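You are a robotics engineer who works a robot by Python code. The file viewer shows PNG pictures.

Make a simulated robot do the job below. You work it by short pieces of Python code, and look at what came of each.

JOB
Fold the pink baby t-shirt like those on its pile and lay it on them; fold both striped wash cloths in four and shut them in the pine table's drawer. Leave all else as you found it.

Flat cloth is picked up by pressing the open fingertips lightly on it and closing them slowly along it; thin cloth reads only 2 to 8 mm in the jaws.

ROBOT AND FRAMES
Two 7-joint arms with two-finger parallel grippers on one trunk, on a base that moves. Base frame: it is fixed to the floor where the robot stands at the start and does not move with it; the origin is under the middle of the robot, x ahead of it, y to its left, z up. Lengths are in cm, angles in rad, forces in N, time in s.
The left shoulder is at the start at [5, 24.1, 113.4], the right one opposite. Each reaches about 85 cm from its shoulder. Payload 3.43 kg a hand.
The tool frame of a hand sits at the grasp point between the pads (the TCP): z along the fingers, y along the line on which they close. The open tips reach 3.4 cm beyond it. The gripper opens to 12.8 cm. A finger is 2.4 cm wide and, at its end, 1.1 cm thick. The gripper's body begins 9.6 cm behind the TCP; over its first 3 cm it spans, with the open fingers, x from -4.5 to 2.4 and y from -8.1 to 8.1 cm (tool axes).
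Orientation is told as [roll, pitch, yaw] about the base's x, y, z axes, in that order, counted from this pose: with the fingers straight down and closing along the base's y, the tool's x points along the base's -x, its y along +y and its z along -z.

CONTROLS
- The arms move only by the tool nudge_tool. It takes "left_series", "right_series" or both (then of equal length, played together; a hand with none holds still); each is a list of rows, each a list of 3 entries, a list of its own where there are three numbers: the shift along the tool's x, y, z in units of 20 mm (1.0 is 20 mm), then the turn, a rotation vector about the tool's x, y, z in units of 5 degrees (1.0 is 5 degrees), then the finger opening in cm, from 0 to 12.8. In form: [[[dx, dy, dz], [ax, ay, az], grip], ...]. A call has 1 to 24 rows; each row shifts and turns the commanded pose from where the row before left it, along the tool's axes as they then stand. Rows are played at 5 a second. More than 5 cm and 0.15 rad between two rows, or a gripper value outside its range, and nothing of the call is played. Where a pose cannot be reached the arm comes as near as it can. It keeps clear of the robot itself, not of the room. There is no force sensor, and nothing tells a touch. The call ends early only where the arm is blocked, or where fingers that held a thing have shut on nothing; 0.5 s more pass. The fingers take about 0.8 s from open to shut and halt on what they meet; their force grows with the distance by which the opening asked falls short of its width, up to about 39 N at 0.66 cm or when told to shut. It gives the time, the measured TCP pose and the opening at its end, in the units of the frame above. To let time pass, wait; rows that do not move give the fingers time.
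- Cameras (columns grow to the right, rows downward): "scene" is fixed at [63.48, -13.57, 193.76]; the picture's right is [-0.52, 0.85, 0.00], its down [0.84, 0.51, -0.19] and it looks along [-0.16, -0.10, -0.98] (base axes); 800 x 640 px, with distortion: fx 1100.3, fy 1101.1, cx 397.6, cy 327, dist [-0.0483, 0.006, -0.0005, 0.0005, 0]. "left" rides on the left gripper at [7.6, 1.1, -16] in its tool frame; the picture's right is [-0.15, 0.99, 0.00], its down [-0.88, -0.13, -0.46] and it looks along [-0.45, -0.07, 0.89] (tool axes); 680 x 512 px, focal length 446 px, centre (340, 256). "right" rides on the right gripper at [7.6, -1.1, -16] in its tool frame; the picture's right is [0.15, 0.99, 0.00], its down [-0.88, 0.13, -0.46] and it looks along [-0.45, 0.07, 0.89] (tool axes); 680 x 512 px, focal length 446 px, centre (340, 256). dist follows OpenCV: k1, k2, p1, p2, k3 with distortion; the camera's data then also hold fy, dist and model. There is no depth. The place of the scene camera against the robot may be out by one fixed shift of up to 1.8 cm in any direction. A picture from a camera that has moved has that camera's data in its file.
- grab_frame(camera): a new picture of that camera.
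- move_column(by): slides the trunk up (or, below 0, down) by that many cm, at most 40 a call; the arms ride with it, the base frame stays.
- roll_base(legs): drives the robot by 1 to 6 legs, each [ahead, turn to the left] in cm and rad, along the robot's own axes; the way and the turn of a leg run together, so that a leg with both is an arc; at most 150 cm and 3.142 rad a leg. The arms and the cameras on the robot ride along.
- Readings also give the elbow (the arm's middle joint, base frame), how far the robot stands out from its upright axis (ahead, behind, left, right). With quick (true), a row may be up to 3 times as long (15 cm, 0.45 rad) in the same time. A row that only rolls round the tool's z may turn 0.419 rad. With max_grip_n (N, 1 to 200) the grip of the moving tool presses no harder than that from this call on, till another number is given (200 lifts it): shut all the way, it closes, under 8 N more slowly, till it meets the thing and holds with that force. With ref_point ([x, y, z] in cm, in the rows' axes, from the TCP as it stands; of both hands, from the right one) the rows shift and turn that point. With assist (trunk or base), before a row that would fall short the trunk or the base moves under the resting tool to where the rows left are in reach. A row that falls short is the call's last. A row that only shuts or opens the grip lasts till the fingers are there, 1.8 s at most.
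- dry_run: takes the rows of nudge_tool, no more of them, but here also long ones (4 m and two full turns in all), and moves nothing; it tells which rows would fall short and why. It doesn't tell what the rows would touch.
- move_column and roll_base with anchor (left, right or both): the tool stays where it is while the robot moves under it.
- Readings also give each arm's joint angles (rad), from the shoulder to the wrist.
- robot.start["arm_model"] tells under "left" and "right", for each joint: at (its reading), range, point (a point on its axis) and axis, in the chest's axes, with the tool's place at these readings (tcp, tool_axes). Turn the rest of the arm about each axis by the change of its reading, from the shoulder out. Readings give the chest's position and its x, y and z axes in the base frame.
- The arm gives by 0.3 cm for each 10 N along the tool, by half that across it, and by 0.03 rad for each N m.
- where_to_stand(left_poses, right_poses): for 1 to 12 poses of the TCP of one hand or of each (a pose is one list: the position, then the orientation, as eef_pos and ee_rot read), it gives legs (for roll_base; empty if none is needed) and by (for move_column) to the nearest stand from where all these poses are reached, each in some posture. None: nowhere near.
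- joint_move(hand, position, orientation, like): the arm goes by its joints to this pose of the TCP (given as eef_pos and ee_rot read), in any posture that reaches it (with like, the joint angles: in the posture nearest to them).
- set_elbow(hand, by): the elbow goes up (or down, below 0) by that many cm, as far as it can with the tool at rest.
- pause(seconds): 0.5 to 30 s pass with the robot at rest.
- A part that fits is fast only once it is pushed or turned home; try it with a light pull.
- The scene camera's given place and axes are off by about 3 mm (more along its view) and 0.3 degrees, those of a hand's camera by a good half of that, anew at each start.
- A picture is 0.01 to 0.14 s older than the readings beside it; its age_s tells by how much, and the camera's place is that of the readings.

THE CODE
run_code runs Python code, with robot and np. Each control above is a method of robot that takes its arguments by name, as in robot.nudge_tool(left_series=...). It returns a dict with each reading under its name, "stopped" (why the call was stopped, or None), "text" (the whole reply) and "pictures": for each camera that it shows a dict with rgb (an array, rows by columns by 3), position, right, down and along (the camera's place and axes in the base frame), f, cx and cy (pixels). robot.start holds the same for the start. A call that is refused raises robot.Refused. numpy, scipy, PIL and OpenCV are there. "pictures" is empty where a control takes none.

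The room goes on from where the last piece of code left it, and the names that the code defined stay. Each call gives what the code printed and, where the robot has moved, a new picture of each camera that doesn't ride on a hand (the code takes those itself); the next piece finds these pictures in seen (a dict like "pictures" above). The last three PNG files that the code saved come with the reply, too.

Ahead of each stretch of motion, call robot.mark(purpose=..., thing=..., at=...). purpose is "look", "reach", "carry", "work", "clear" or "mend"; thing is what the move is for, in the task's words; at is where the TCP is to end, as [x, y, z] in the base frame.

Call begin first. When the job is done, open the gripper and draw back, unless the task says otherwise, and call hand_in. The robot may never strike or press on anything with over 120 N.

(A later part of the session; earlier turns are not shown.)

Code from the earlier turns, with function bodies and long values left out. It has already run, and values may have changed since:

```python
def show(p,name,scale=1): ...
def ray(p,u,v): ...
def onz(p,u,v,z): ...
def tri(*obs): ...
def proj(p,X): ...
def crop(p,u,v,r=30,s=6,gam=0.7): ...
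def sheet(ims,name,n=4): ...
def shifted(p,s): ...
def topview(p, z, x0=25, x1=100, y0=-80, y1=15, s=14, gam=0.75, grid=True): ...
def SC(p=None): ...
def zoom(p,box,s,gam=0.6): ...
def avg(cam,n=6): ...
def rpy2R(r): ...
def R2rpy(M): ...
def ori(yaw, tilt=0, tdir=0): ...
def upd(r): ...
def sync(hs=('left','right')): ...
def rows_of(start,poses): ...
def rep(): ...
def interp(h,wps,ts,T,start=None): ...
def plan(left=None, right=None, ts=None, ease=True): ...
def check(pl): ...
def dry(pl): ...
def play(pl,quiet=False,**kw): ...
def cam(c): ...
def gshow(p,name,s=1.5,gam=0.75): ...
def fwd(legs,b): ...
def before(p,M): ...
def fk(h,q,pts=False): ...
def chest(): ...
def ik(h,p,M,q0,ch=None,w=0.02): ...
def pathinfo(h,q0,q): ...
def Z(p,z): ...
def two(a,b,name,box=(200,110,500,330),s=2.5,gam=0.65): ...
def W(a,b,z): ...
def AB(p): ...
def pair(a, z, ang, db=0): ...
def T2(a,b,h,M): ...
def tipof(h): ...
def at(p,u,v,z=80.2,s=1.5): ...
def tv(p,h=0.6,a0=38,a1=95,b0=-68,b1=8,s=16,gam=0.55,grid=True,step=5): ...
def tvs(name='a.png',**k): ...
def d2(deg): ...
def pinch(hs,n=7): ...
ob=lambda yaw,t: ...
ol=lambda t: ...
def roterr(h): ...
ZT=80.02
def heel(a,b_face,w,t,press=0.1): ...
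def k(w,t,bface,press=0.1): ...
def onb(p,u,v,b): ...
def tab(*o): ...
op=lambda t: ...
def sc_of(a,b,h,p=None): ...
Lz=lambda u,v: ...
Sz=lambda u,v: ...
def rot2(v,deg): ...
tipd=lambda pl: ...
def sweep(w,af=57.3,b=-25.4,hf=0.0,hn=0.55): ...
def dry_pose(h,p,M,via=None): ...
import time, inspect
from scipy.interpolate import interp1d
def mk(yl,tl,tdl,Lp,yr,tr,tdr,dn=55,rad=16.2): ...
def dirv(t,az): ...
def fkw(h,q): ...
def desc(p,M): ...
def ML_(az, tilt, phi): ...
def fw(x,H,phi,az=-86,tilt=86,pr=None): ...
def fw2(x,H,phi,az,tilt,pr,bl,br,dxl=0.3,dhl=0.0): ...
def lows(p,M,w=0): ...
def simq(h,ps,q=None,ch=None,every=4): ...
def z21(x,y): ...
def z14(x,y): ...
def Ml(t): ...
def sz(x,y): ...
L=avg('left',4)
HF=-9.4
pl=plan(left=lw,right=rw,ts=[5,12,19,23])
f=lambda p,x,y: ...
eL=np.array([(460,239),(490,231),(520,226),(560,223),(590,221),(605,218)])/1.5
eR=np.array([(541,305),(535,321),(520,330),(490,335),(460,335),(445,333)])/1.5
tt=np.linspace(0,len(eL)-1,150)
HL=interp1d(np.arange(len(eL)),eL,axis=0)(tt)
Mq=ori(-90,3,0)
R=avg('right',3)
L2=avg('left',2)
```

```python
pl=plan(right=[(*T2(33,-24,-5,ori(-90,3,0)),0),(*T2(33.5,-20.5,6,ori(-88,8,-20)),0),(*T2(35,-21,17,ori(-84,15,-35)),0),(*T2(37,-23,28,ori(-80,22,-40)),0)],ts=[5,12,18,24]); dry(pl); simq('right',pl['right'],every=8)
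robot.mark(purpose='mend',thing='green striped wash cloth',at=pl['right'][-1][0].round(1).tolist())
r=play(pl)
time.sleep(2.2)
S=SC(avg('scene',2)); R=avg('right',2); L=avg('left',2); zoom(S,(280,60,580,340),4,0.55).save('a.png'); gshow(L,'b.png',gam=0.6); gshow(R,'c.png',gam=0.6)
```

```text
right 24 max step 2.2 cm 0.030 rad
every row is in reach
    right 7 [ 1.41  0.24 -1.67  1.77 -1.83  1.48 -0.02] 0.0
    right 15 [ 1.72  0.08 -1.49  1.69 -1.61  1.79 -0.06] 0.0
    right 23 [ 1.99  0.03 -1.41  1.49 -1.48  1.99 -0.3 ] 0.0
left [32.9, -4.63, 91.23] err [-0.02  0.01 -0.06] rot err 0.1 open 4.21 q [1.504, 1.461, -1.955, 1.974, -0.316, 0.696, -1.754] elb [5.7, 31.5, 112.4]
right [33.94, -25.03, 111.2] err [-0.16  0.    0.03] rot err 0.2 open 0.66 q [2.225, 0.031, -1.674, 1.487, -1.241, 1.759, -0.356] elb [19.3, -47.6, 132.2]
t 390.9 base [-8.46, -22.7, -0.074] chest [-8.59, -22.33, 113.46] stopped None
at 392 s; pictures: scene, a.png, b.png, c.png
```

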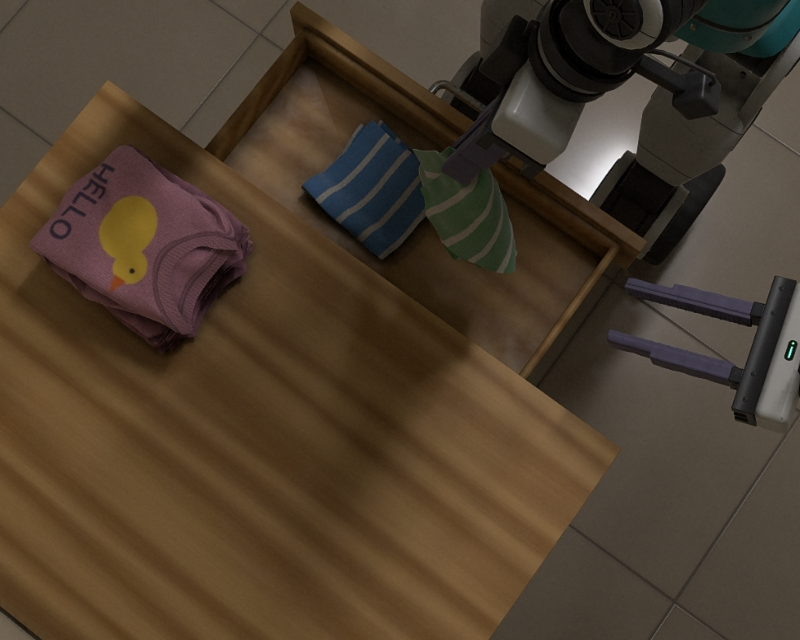

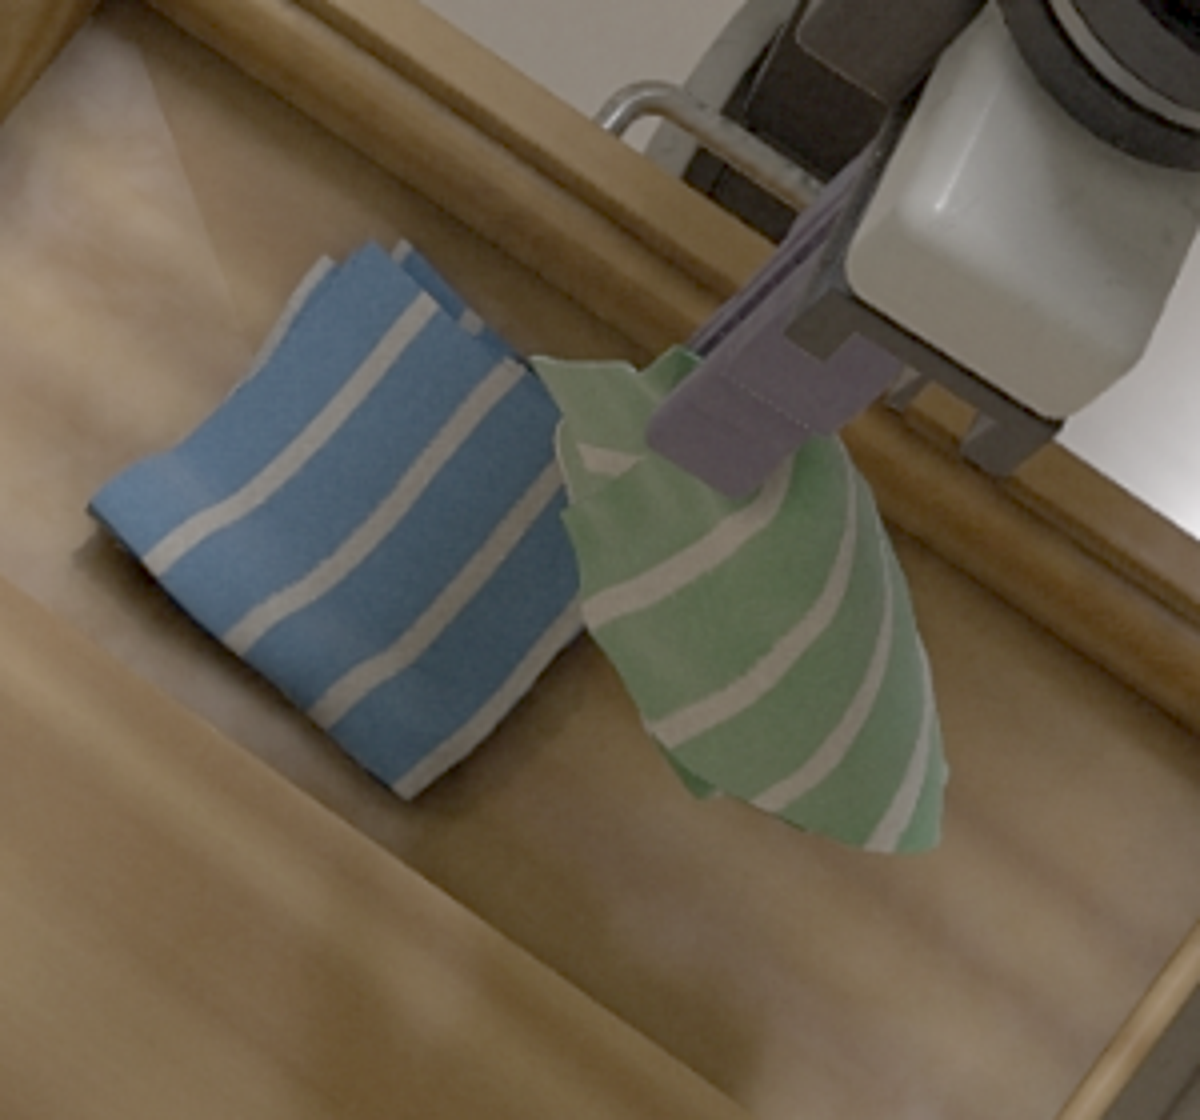

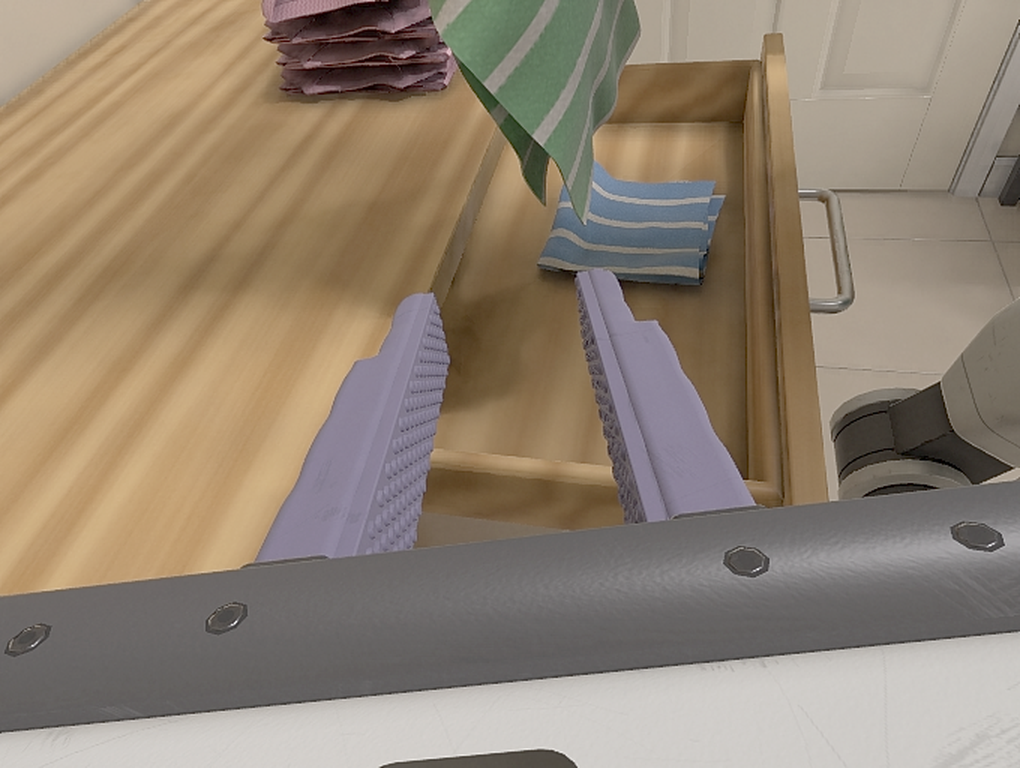

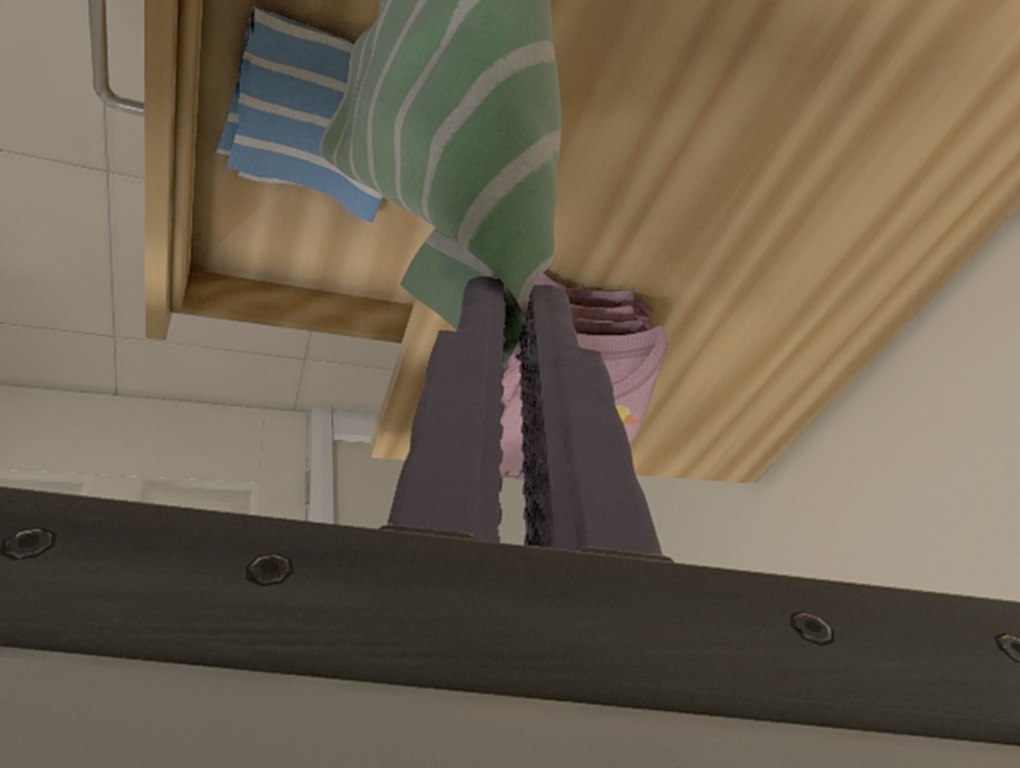

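```python
time.sleep(2.0)
S=SC(avg('scene',2)); R=avg('right',2); L=avg('left',2)
zoom(L,(270,0,450,160),6,0.6).save('b.png'); zoom(R,(190,0,400,230),4,0.6).save('c.png')
print('tube end',tab(f(L,640,35),f(R,322,152)))
def s4(x,y): return (S,280+x/4,60+y/4)
print('corner1',tab(f(L,585,224),s4(880,850)), [ (AB(onz(L,585/1.5,224/1.5,ZT+h))-[0,0,ZT]).round(1) for h in (2,4,6)])
print('corner2',tab(f(L,545,205),s4(697,798)))
print('top corner',tab(f(R,401,285),s4(530,357)))
for h in (2,4,6): print(h,(proj(S,onz(L,585/1.5,224/1.5,ZT+h))-[280,60])*4,(proj(S,onz(L,545/1.5,205/1.5,ZT+h))-[280,60])*4)
```

```text
tube end ([32.1, -28.8, 8.4], [0.11, 0.11])
corner1 ([34.8, -17.1, 4.0], [1.25, 1.25]) [array([ 34.2, -20.6,   2. ]), array([ 33.7, -17.9,   4. ]), array([ 33.2, -15.2,   6. ])]
corner2 ([36.9, -21.5, 2.4], [0.38, 0.38])
top corner ([35.4, -28.2, 19.9], [0.02, 0.02])
2 [788.3488971  724.90918126] [677.8912814  763.09699747]
4 [890.7666365  750.12906839] [788.45907089 785.59739596]
6 [997.23211421 776.36704621] [903.38132231 809.00353136]
at 392 s; pictures: b.png, c.png
```

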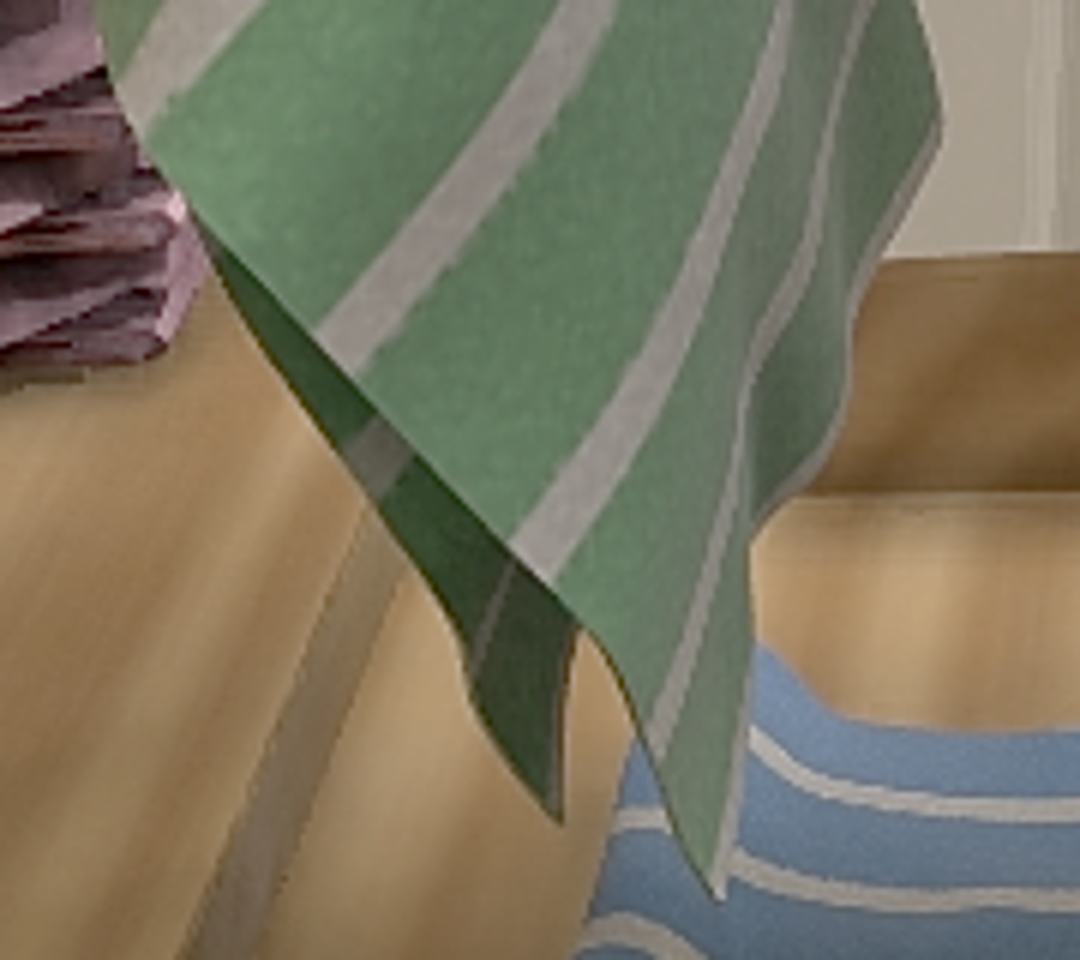

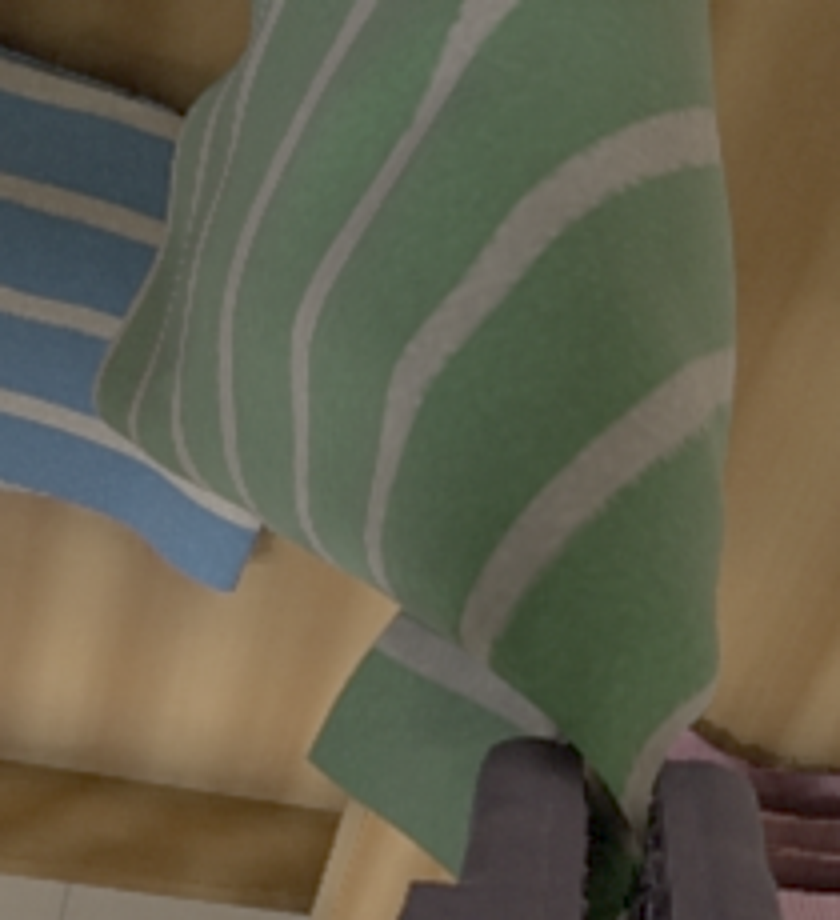

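```python
pl=plan(right=[(*T2(37.3,-23.3,28.5,ori(-155,13,-50)),0),(*T2(37.5,-23.5,29,ori(-230,6,-40)),0)],ts=[12,24]); dry(pl); simq('right',pl['right'],every=8)
robot.mark(purpose='mend',thing='green striped wash cloth',at=pl['right'][-1][0].round(1).tolist())
r=play(pl)
time.sleep(2.2)
S=SC(avg('scene',2)); R=avg('right',2); L=avg('left',2); zoom(S,(320,80,620,360),4,0.55).save('a.png'); gshow(L,'b.png',gam=0.6); gshow(R,'c.png',gam=0.6)
```

```text
right 24 max step 0.1 cm 0.131 rad
every row is in reach
    right 7 [ 2.26  0.03 -1.75  1.38 -1.12  1.74  0.33] 0.0
    right 15 [ 2.32  0.05 -1.86  1.33 -0.94  1.65  1.24] 0.0
    right 23 [ 2.4   0.08 -1.98  1.35 -0.8   1.54  1.95] 0.0
left [32.91, -4.63, 91.28] err [-0.01  0.01 -0.01] rot err 0.1 open 4.21 q [1.506, 1.461, -1.953, 1.976, -0.318, 0.698, -1.752] elb [5.7, 31.5, 112.3]
right [35.12, -26.26, 112.38] err [-0.09 -0.04 -0.02] rot err 0.4 open 0.31 q [2.391, 0.082, -1.963, 1.349, -0.812, 1.557, 1.957] elb [16.2, -49.1, 135.6]
t 397.6 base [-8.46, -22.7, -0.074] chest [-8.59, -22.33, 113.41] stopped None
at 400 s; pictures: scene, a.png, b.png, c.png
```

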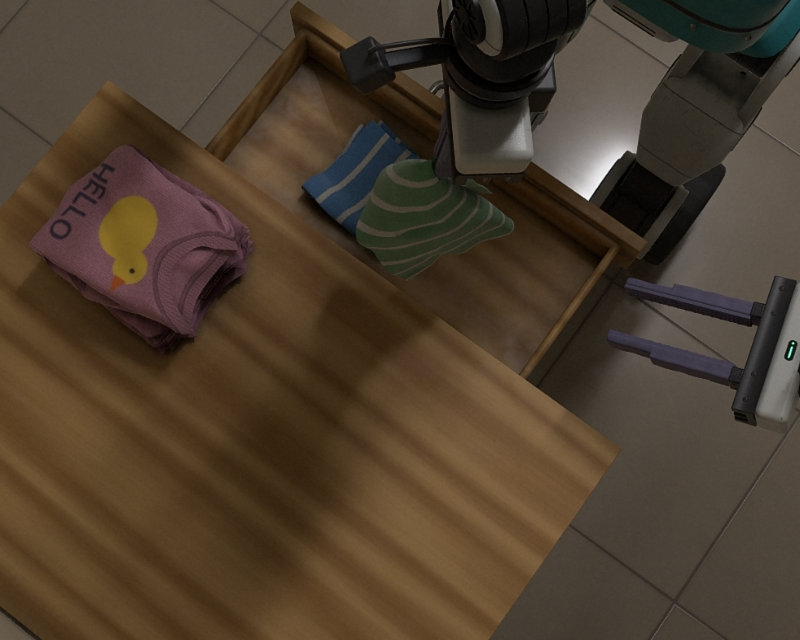

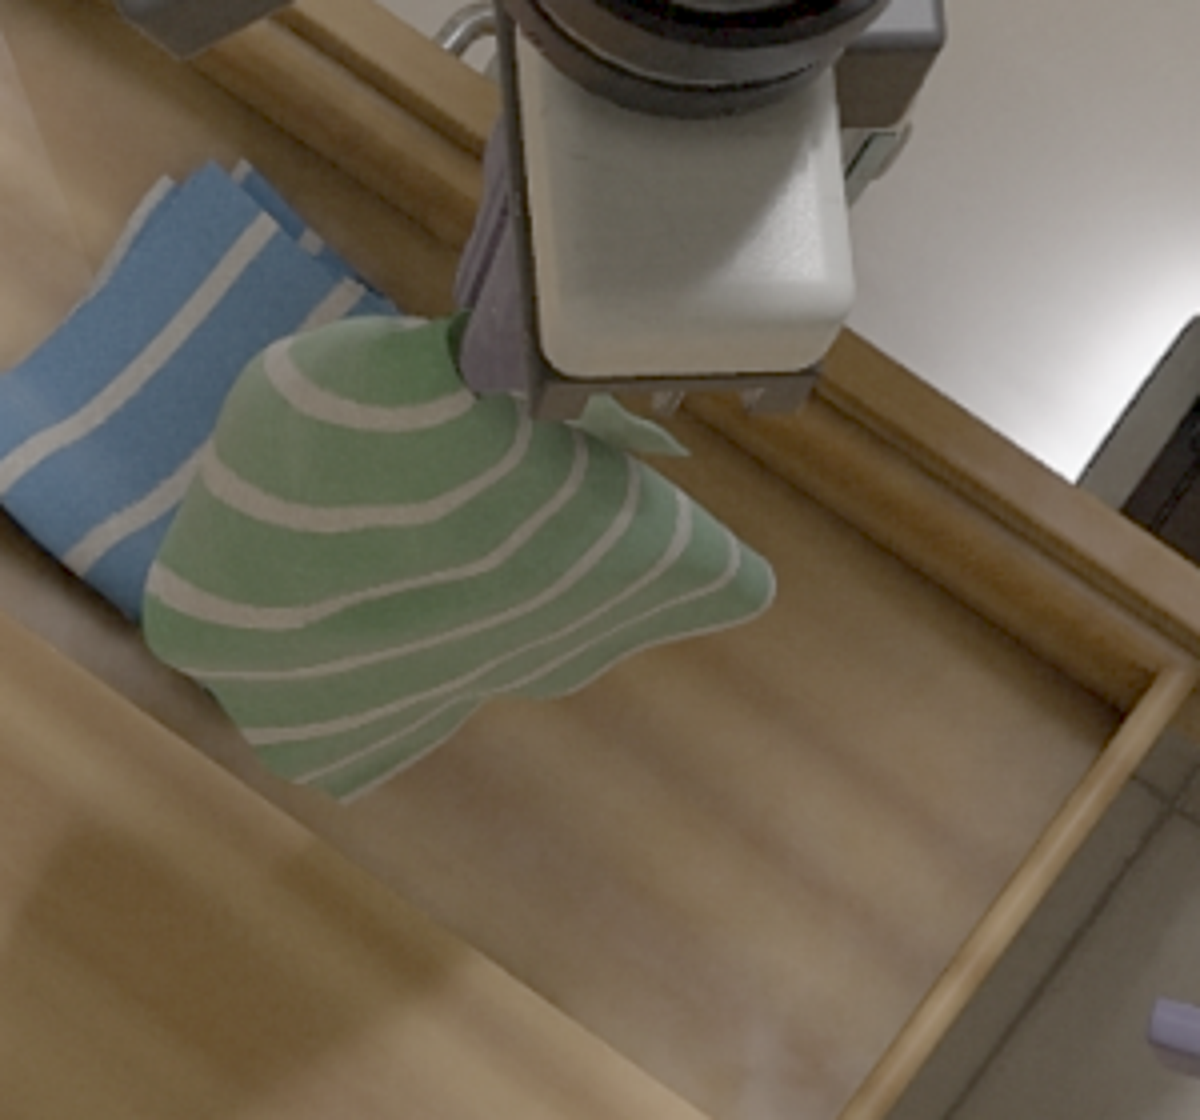

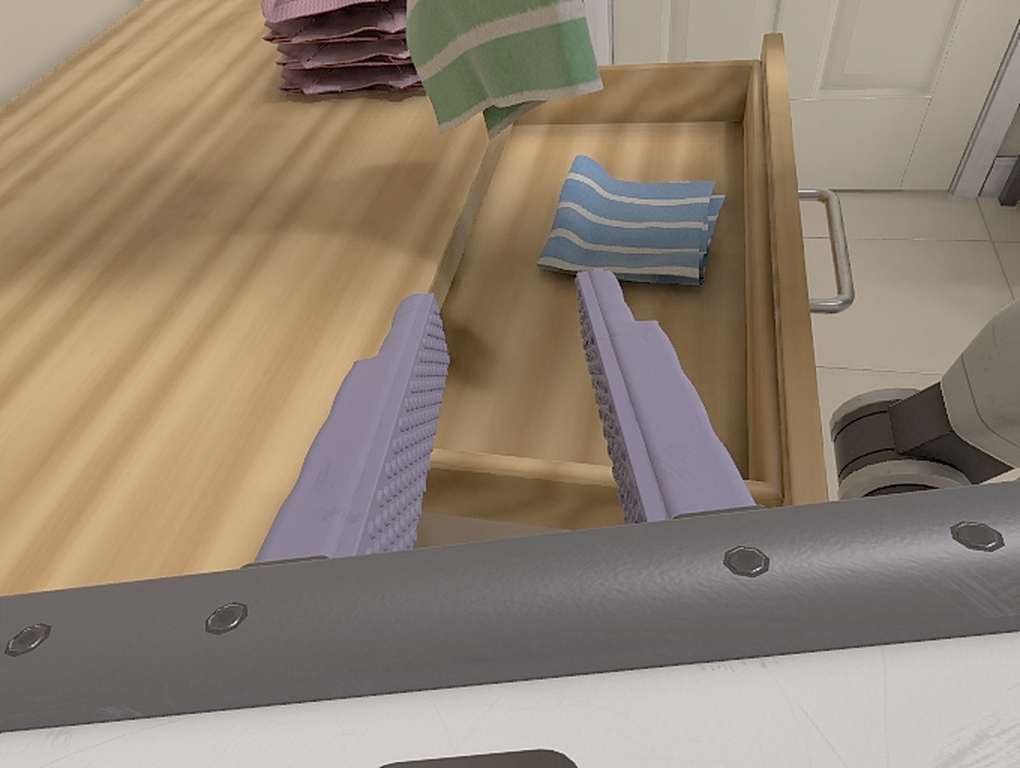

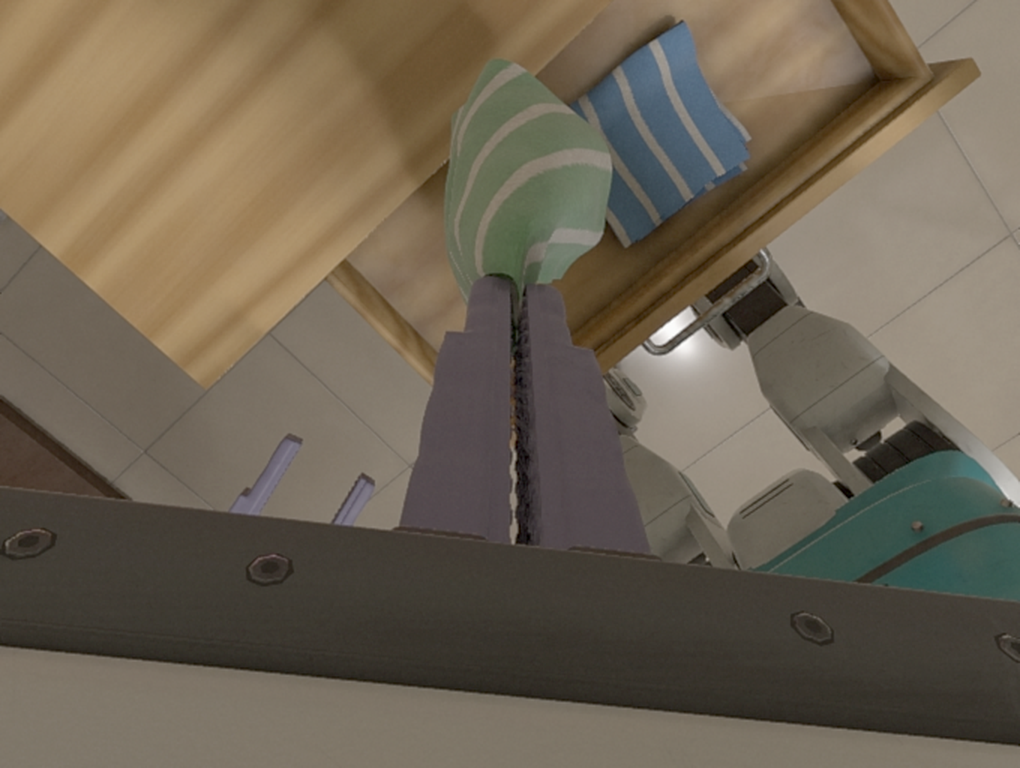

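```python
time.sleep(1.0)
S=SC(avg('scene',3)); L=avg('left',3)
zoom(L,(260,0,420,110),7,0.6).save('b.png'); zoom(S,(380,160,540,300),7,0.55).save('a.png')
def s4(x,y): return (S,320+x/4,80+y/4)
hS=np.array([(752,548),(770,565),(776,590),(760,612),(700,632),(640,652),(570,692),(490,698),(420,755),(342,800)])
hL=np.array([(603,86),(598,92),(570,97),(540,100),(515,102),(490,104),(465,118),(441,131)])/1.5
tt=np.linspace(0,len(hL)-1,200); HL=interp1d(np.arange(len(hL)),hL,axis=0)(tt)
for s in hS:
    X,e=min((tri(s4(*s),(L,*l)) for l in HL), key=lambda x: np.max(np.abs(x[1]))); print(s,(AB(X)-[0,0,ZT]).round(1),e)
print('L2 corner',[(AB(onz(L,490/1.5,138/1.5,ZT+h))-[0,0,ZT]).round(1) for h in (3,4,5)])
print('stripe1 at tube',tab(s4(735,540),f(L,585,10)))
```

```text
[752 548] [ 32.7 -18.7  10.5] [0.0, 0.0]
[770 565] [ 32.8 -18.1  10.6] [0.0, 0.0]
[776 590] [ 33.3 -17.6  10.7] [0.0, 0.0]
[760 612] [ 33.9 -17.6  10.6] [0.01, 0.01]
[700 632] [ 35.  -18.6  10.1] [0.01, 0.01]
[640 652] [ 36.2 -19.5   9.6] [0.0, 0.0]
[570 692] [ 37.8 -20.3   9.1] [0.0, 0.0]
[490 698] [ 38.9 -21.9   8.2] [0.01, 0.01]
[420 755] [ 40.8 -22.6   7. ] [0.0, 0.0]
[342 800] [ 42.6 -23.7   5.8] [0.08, 0.08]
L2 corner [array([ 41.1, -27.8,   3. ]), array([ 40.5, -26.1,   4. ]), array([ 39.9, -24.3,   5. ])]
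stripe1 at tube ([33.5, -18.9, 13.5], [0.17, 0.17])
at 400 s; pictures: b.png, a.png
```

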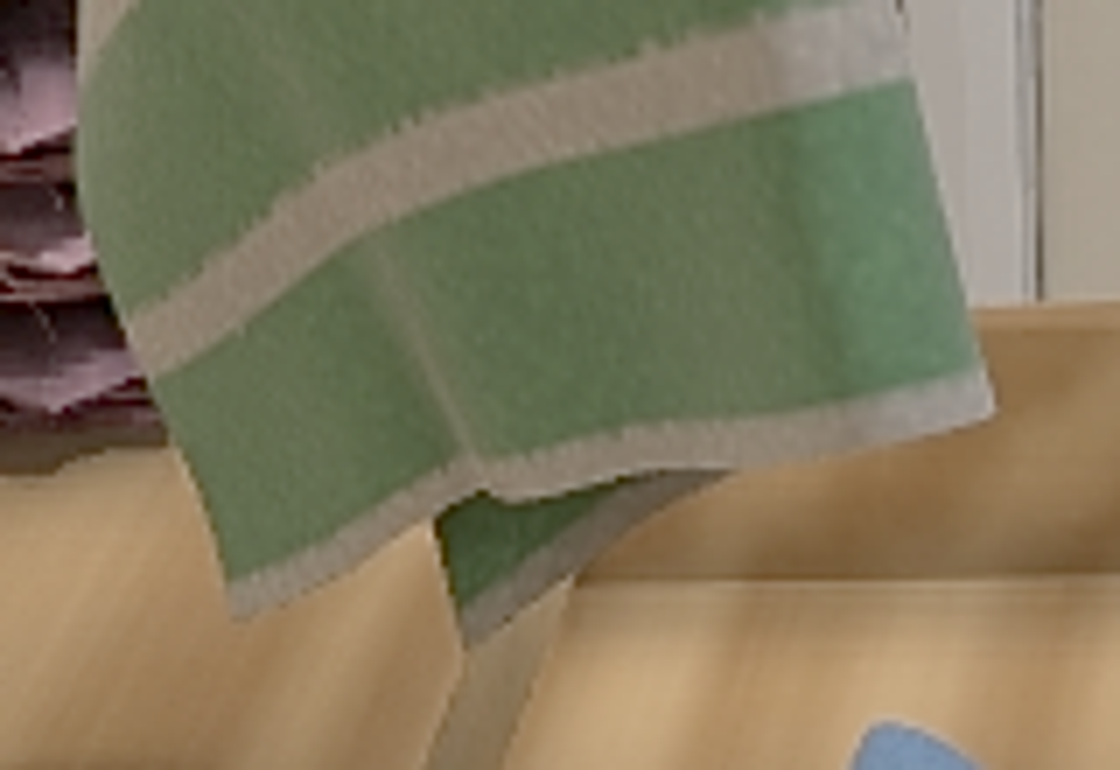

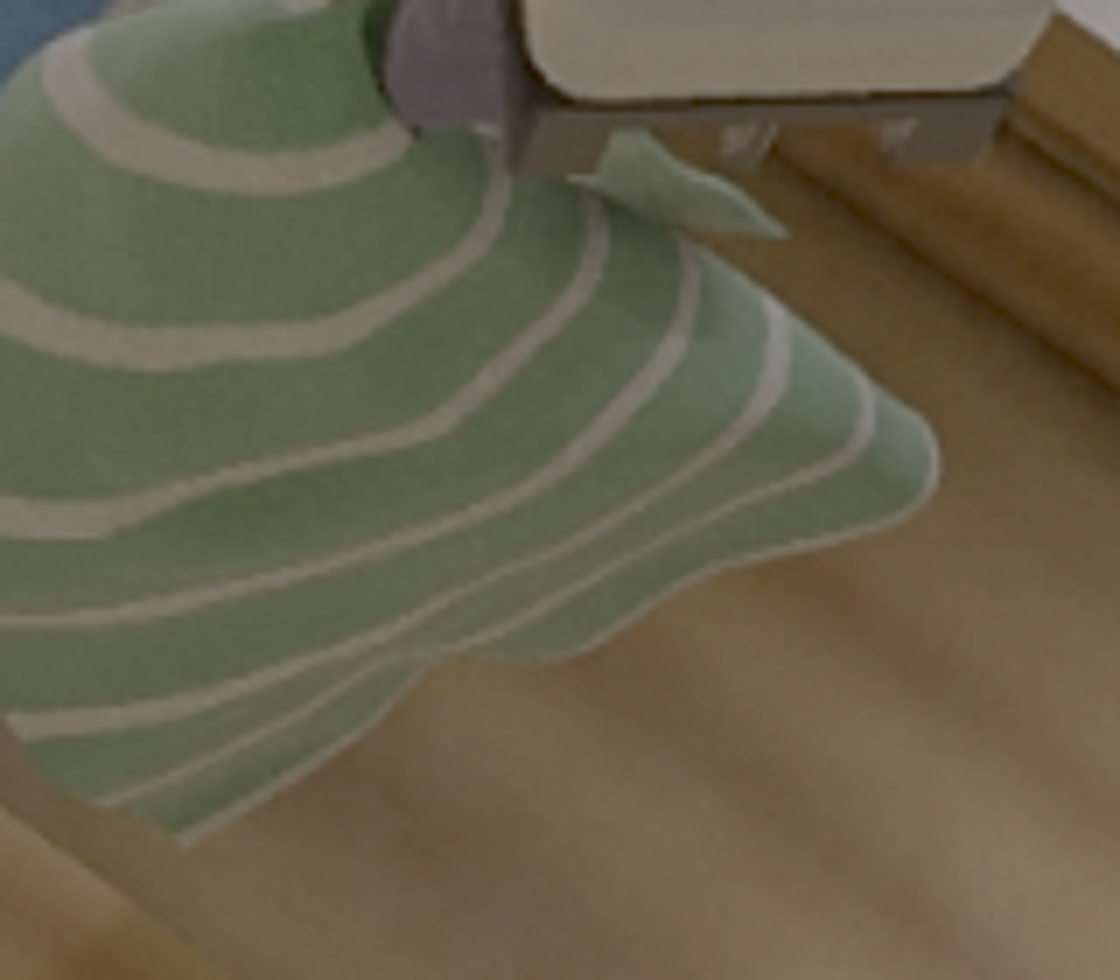

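```python
AZL=-58; TL=83
MLg=ori(-180+AZL,TL,AZL); dL=dirv(TL,AZL)
GL=np.array([34.9,-19.9,11.6]); preL=GL-6.0*dL
pl=plan(left=[(*T2(*preL,MLg),4.8)],ts=[8]); dry(pl); simq('left',pl['left'],every=4)
robot.mark(purpose='mend',thing='green striped wash cloth',at=T2(*GL,MLg)[0].round(1).tolist())
r=play(pl)
S=SC(avg('scene',2)); L=avg('left',2); gshow(L,'b.png',gam=0.6); zoom(S,(380,140,640,320),4,0.55).save('a.png')
```

```text
left 8 max step 1.6 cm 0.059 rad
every row is in reach
    left 3 [ 1.34  1.47 -1.92  2.19  0.08  0.39 -2.17] 0.0
    left 7 [ 0.13  1.33 -0.82  2.35  0.74  0.15 -2.98] 0.0
left [28.77, -14.38, 92.73] err [-0.11  0.   -0.04] rot err 0.3 open 4.8 q [0.119, 1.323, -0.805, 2.349, 0.688, 0.15, -2.943] elb [2.9, 30.8, 104.6]
right [35.14, -26.27, 112.37] err [-0.07 -0.05 -0.03] rot err 0.4 open 0.31 q [2.389, 0.082, -1.963, 1.351, -0.813, 1.555, 1.957] elb [16.2, -49.1, 135.6]
t 402.4 base [-8.46, -22.7, -0.074] chest [-8.58, -22.33, 113.43] stopped None
at 402 s; pictures: scene, b.png, a.png
```

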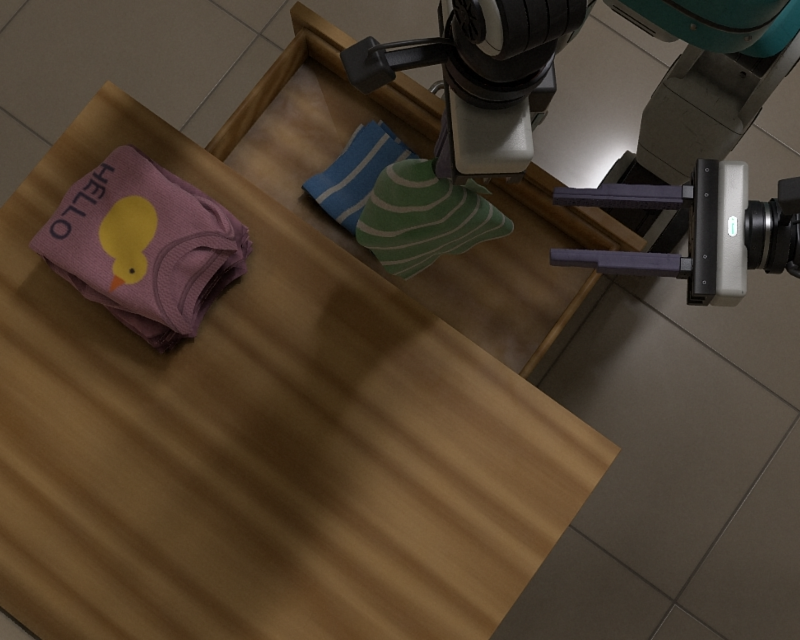

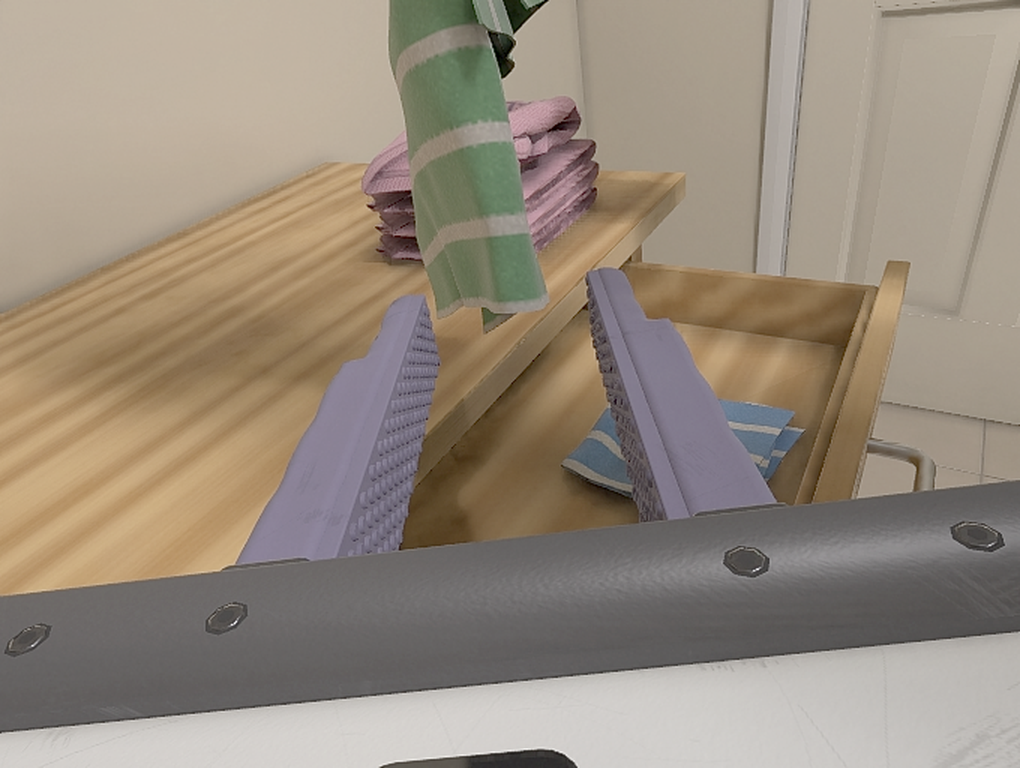

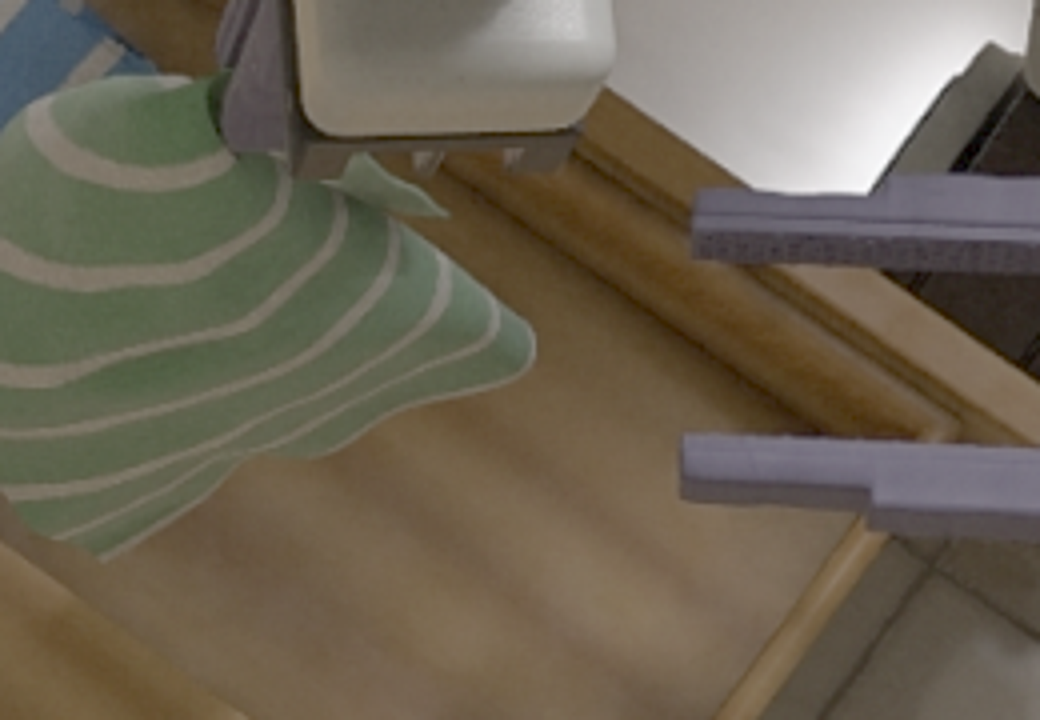

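```python
lw=[(*T2(*GL,MLg),4.0),(*T2(40,-14,13.5,ori(-250,64,-70)),0),(*T2(47,-10,15,ori(-263,36,-66)),0),(*T2(53,-9,15,ori(-270,22,-38)),0)]
rw=[(None,None,0),(*T2(41.5,-26.5,26,ori(-180,10,0)),0),(*T2(47.5,-28.5,19.5,ori(-130,14,15)),0),(*T2(53,-28.7,14,ori(-90,20,25)),0)]
pl=plan(left=lw,right=rw,ts=[5,13,21,29],ease=False); dry(pl); print(tipd(pl)); simq('left',pl['left'],every=3); simq('right',pl['right'],every=8)
```

```text
left 29 max step 1.7 cm 0.069 rad
right 29 max step 1.2 cm 0.109 rad
every row is in reach
[19.1, 18.6, 18.3, 18.1, 18.0, 17.9, 17.8, 17.6, 17.5, 17.5, 17.5, 17.7, 17.7, 17.8, 17.9, 18.1, 18.2, 18.4, 18.7, 18.9, 19.0, 19.2, 19.3, 19.4, 19.5, 19.7, 19.7, 19.8, 19.7]
    left 2 [ 0.22  1.11 -0.85  2.31  0.66 -0.04 -2.97] 0.0
    left 5 [ 0.46  1.11 -1.03  2.26  0.74 -0.06 -2.96] 0.0
    left 8 [ 1.46  1.19 -1.96  2.2   0.78  0.08 -2.71] 0.0
    left 11 [ 2.09  1.03 -2.55  2.09  0.52  0.29 -2.24] 0.0
    left 14 [ 2.21  0.95 -2.55  1.98 -0.07  0.36 -1.6 ] 0.0
    left 17 [ 2.29  0.81 -2.55  1.86 -0.34  0.49 -1.3 ] 0.0
    left 20 [ 2.32  0.66 -2.55  1.73 -0.47  0.61 -1.18] 0.0
    left 23 [ 2.32  0.54 -2.55  1.64 -0.56  0.66 -1.12] 0.0
    left 26 [ 2.31  0.43 -2.55  1.55 -0.64  0.7  -1.06] 0.0
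    left 28 [ 2.3   0.36 -2.55  1.49 -0.7   0.74 -1.02] 0.0
    right 7 [ 2.36  0.14 -1.92  1.41 -0.9   1.53  1.67] 0.0
    right 15 [ 2.2   0.29 -1.88  1.51 -1.15  1.42  0.8 ] 0.0
    right 23 [ 2.01  0.36 -1.88  1.48 -1.35  1.26 -0.05] 0.0
    right 28 [ 1.91  0.37 -1.88  1.42 -1.43  1.15 -0.53] 0.0
at 402 s; pictures: scene
```

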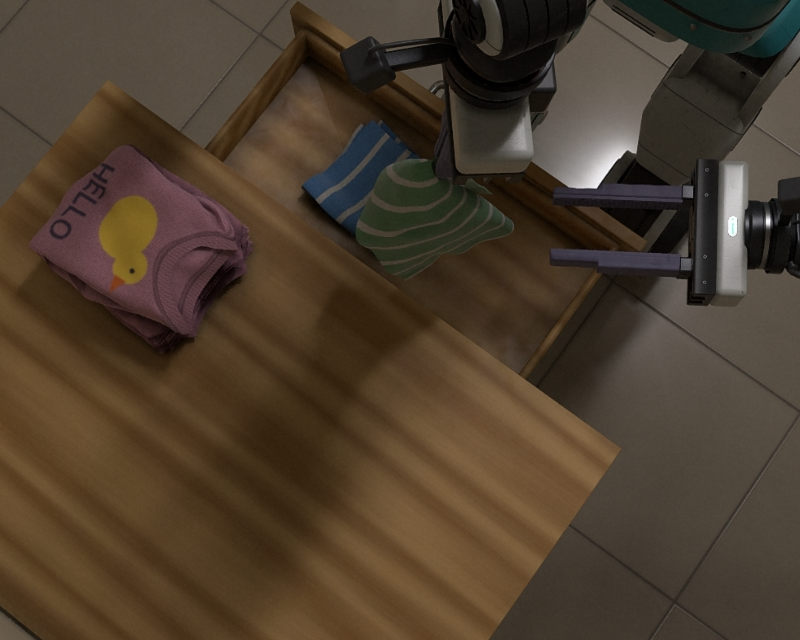

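```python
r=play(plan(left=[(*T2(*GL,MLg),4.4)],ts=[5]),quiet=True)
r=play(plan(left=[(None,None,1.6),(None,None,0)],ts=[2,3],ease=False))
S=SC(avg('scene',2)); L=avg('left',2); gshow(L,'b.png',gam=0.6); zoom(S,(380,140,640,320),4,0.55).save('a.png')
lw=[(*T2(40,-14,14,ori(-250,64,-70)),0),(*T2(47,-10.3,15.5,ori(-263,36,-66)),0),(*T2(53,-9.6,15,ori(-270,22,-38)),0)]
rw=[(*T2(41.5,-26.5,26.5,ori(-180,10,0)),0),(*T2(47.5,-28.2,20,ori(-130,14,15)),0),(*T2(53,-28.4,15.5,ori(-90,20,25)),0)]
pl=plan(left=lw,right=rw,ts=[8,16,24]); dry(pl); print(tipd(pl))
```

```text
left [31.55, -19.67, 92.05] err [-0.07  0.    0.02] rot err 0.3 open 0.27 q [0.319, 1.075, -0.93, 2.274, 0.433, -0.047, -2.723] elb [6.4, 27.3, 98.4]
right [35.13, -26.27, 112.37] err [-0.08 -0.05 -0.03] rot err 0.4 open 0.31 q [2.391, 0.082, -1.963, 1.349, -0.812, 1.557, 1.955] elb [16.2, -49.1, 135.5]
t 405.6 base [-8.46, -22.7, -0.074] chest [-8.59, -22.33, 113.36] stopped None
left 24 max step 1.3 cm 0.082 rad
right 24 max step 1.5 cm 0.131 rad
every row is in reach
[17.9, 17.8, 17.7, 17.7, 17.7, 17.7, 17.7, 17.7, 17.8, 17.8, 17.8, 17.8, 18.0, 18.2, 18.4, 18.5, 18.7, 18.8, 18.9, 19.0, 19.0, 19.0, 18.9, 18.8]
at 406 s; pictures: scene, b.png, a.png
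```

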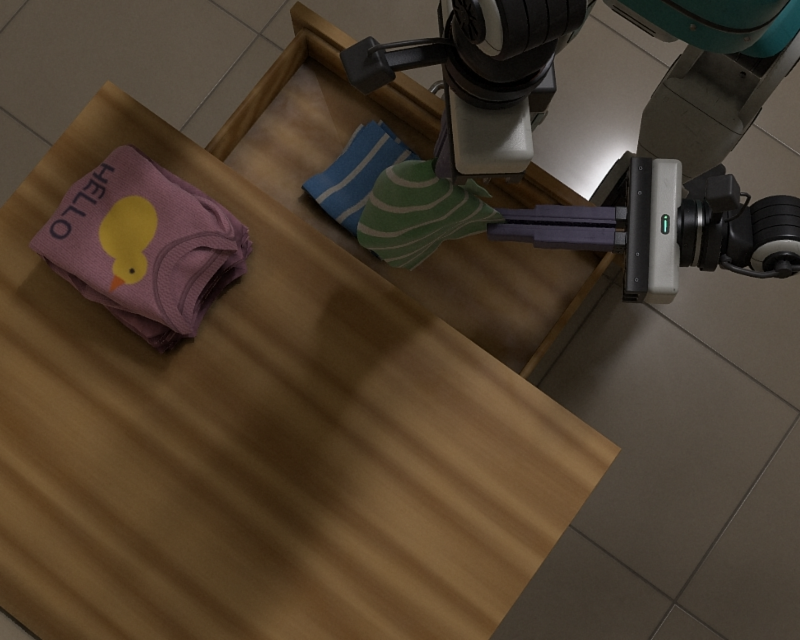

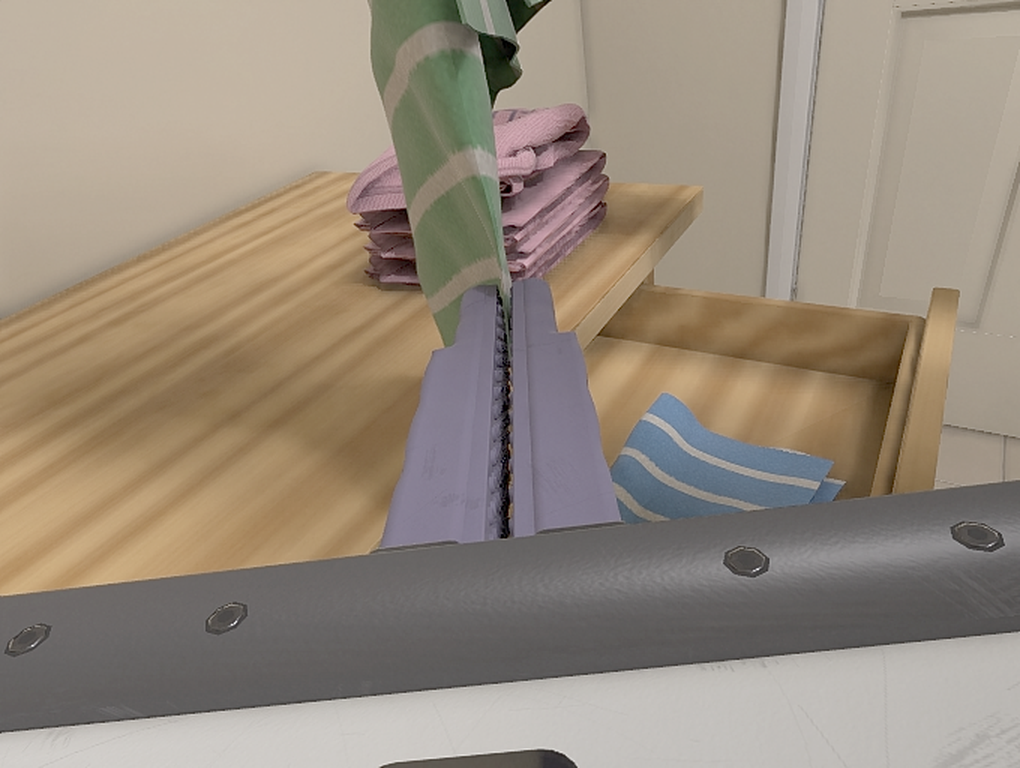

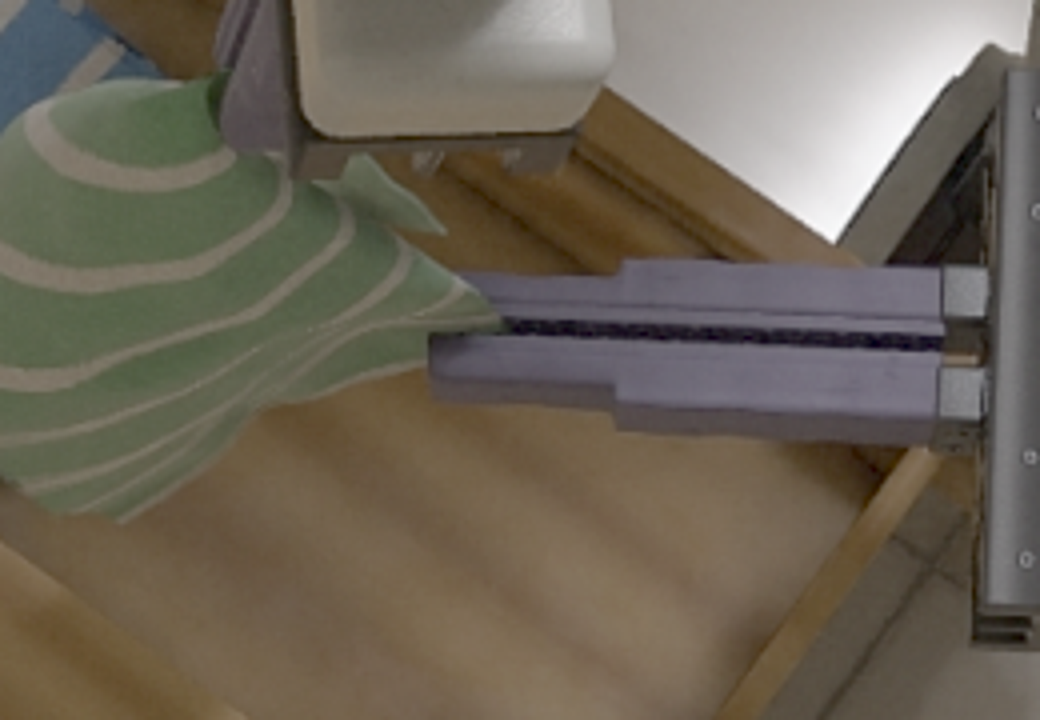

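```python
robot.mark(purpose='mend',thing='green striped wash cloth',at=pl['left'][-1][0].round(1).tolist())
r=play(pl)
time.sleep(1.0)
S=SC(avg('scene',2)); R=avg('right',2); L=avg('left',2); zoom(S,(200,260,540,540),3,0.55).save('a.png'); gshow(L,'b.png',gam=0.6); gshow(R,'c.png',gam=0.6)
```

```text
left [51.08, -12.93, 98.22] err [-0.03  0.08  0.05] rot err 0.3 open 0.27 q [2.218, 0.443, -2.379, 1.494, -0.916, 0.819, -0.892] elb [22.7, 11.6, 129.6]
right [49.36, -32.99, 98.71] err [-0.07  0.03 -0.  ] rot err 0.2 open 0.31 q [1.913, 0.368, -1.848, 1.408, -1.421, 1.189, -0.539] elb [21.9, -58.2, 122.9]
t 411.5 base [-8.46, -22.7, -0.074] chest [-8.58, -22.31, 113.48] stopped None
at 412 s; pictures: scene, a.png, b.png, c.png
```

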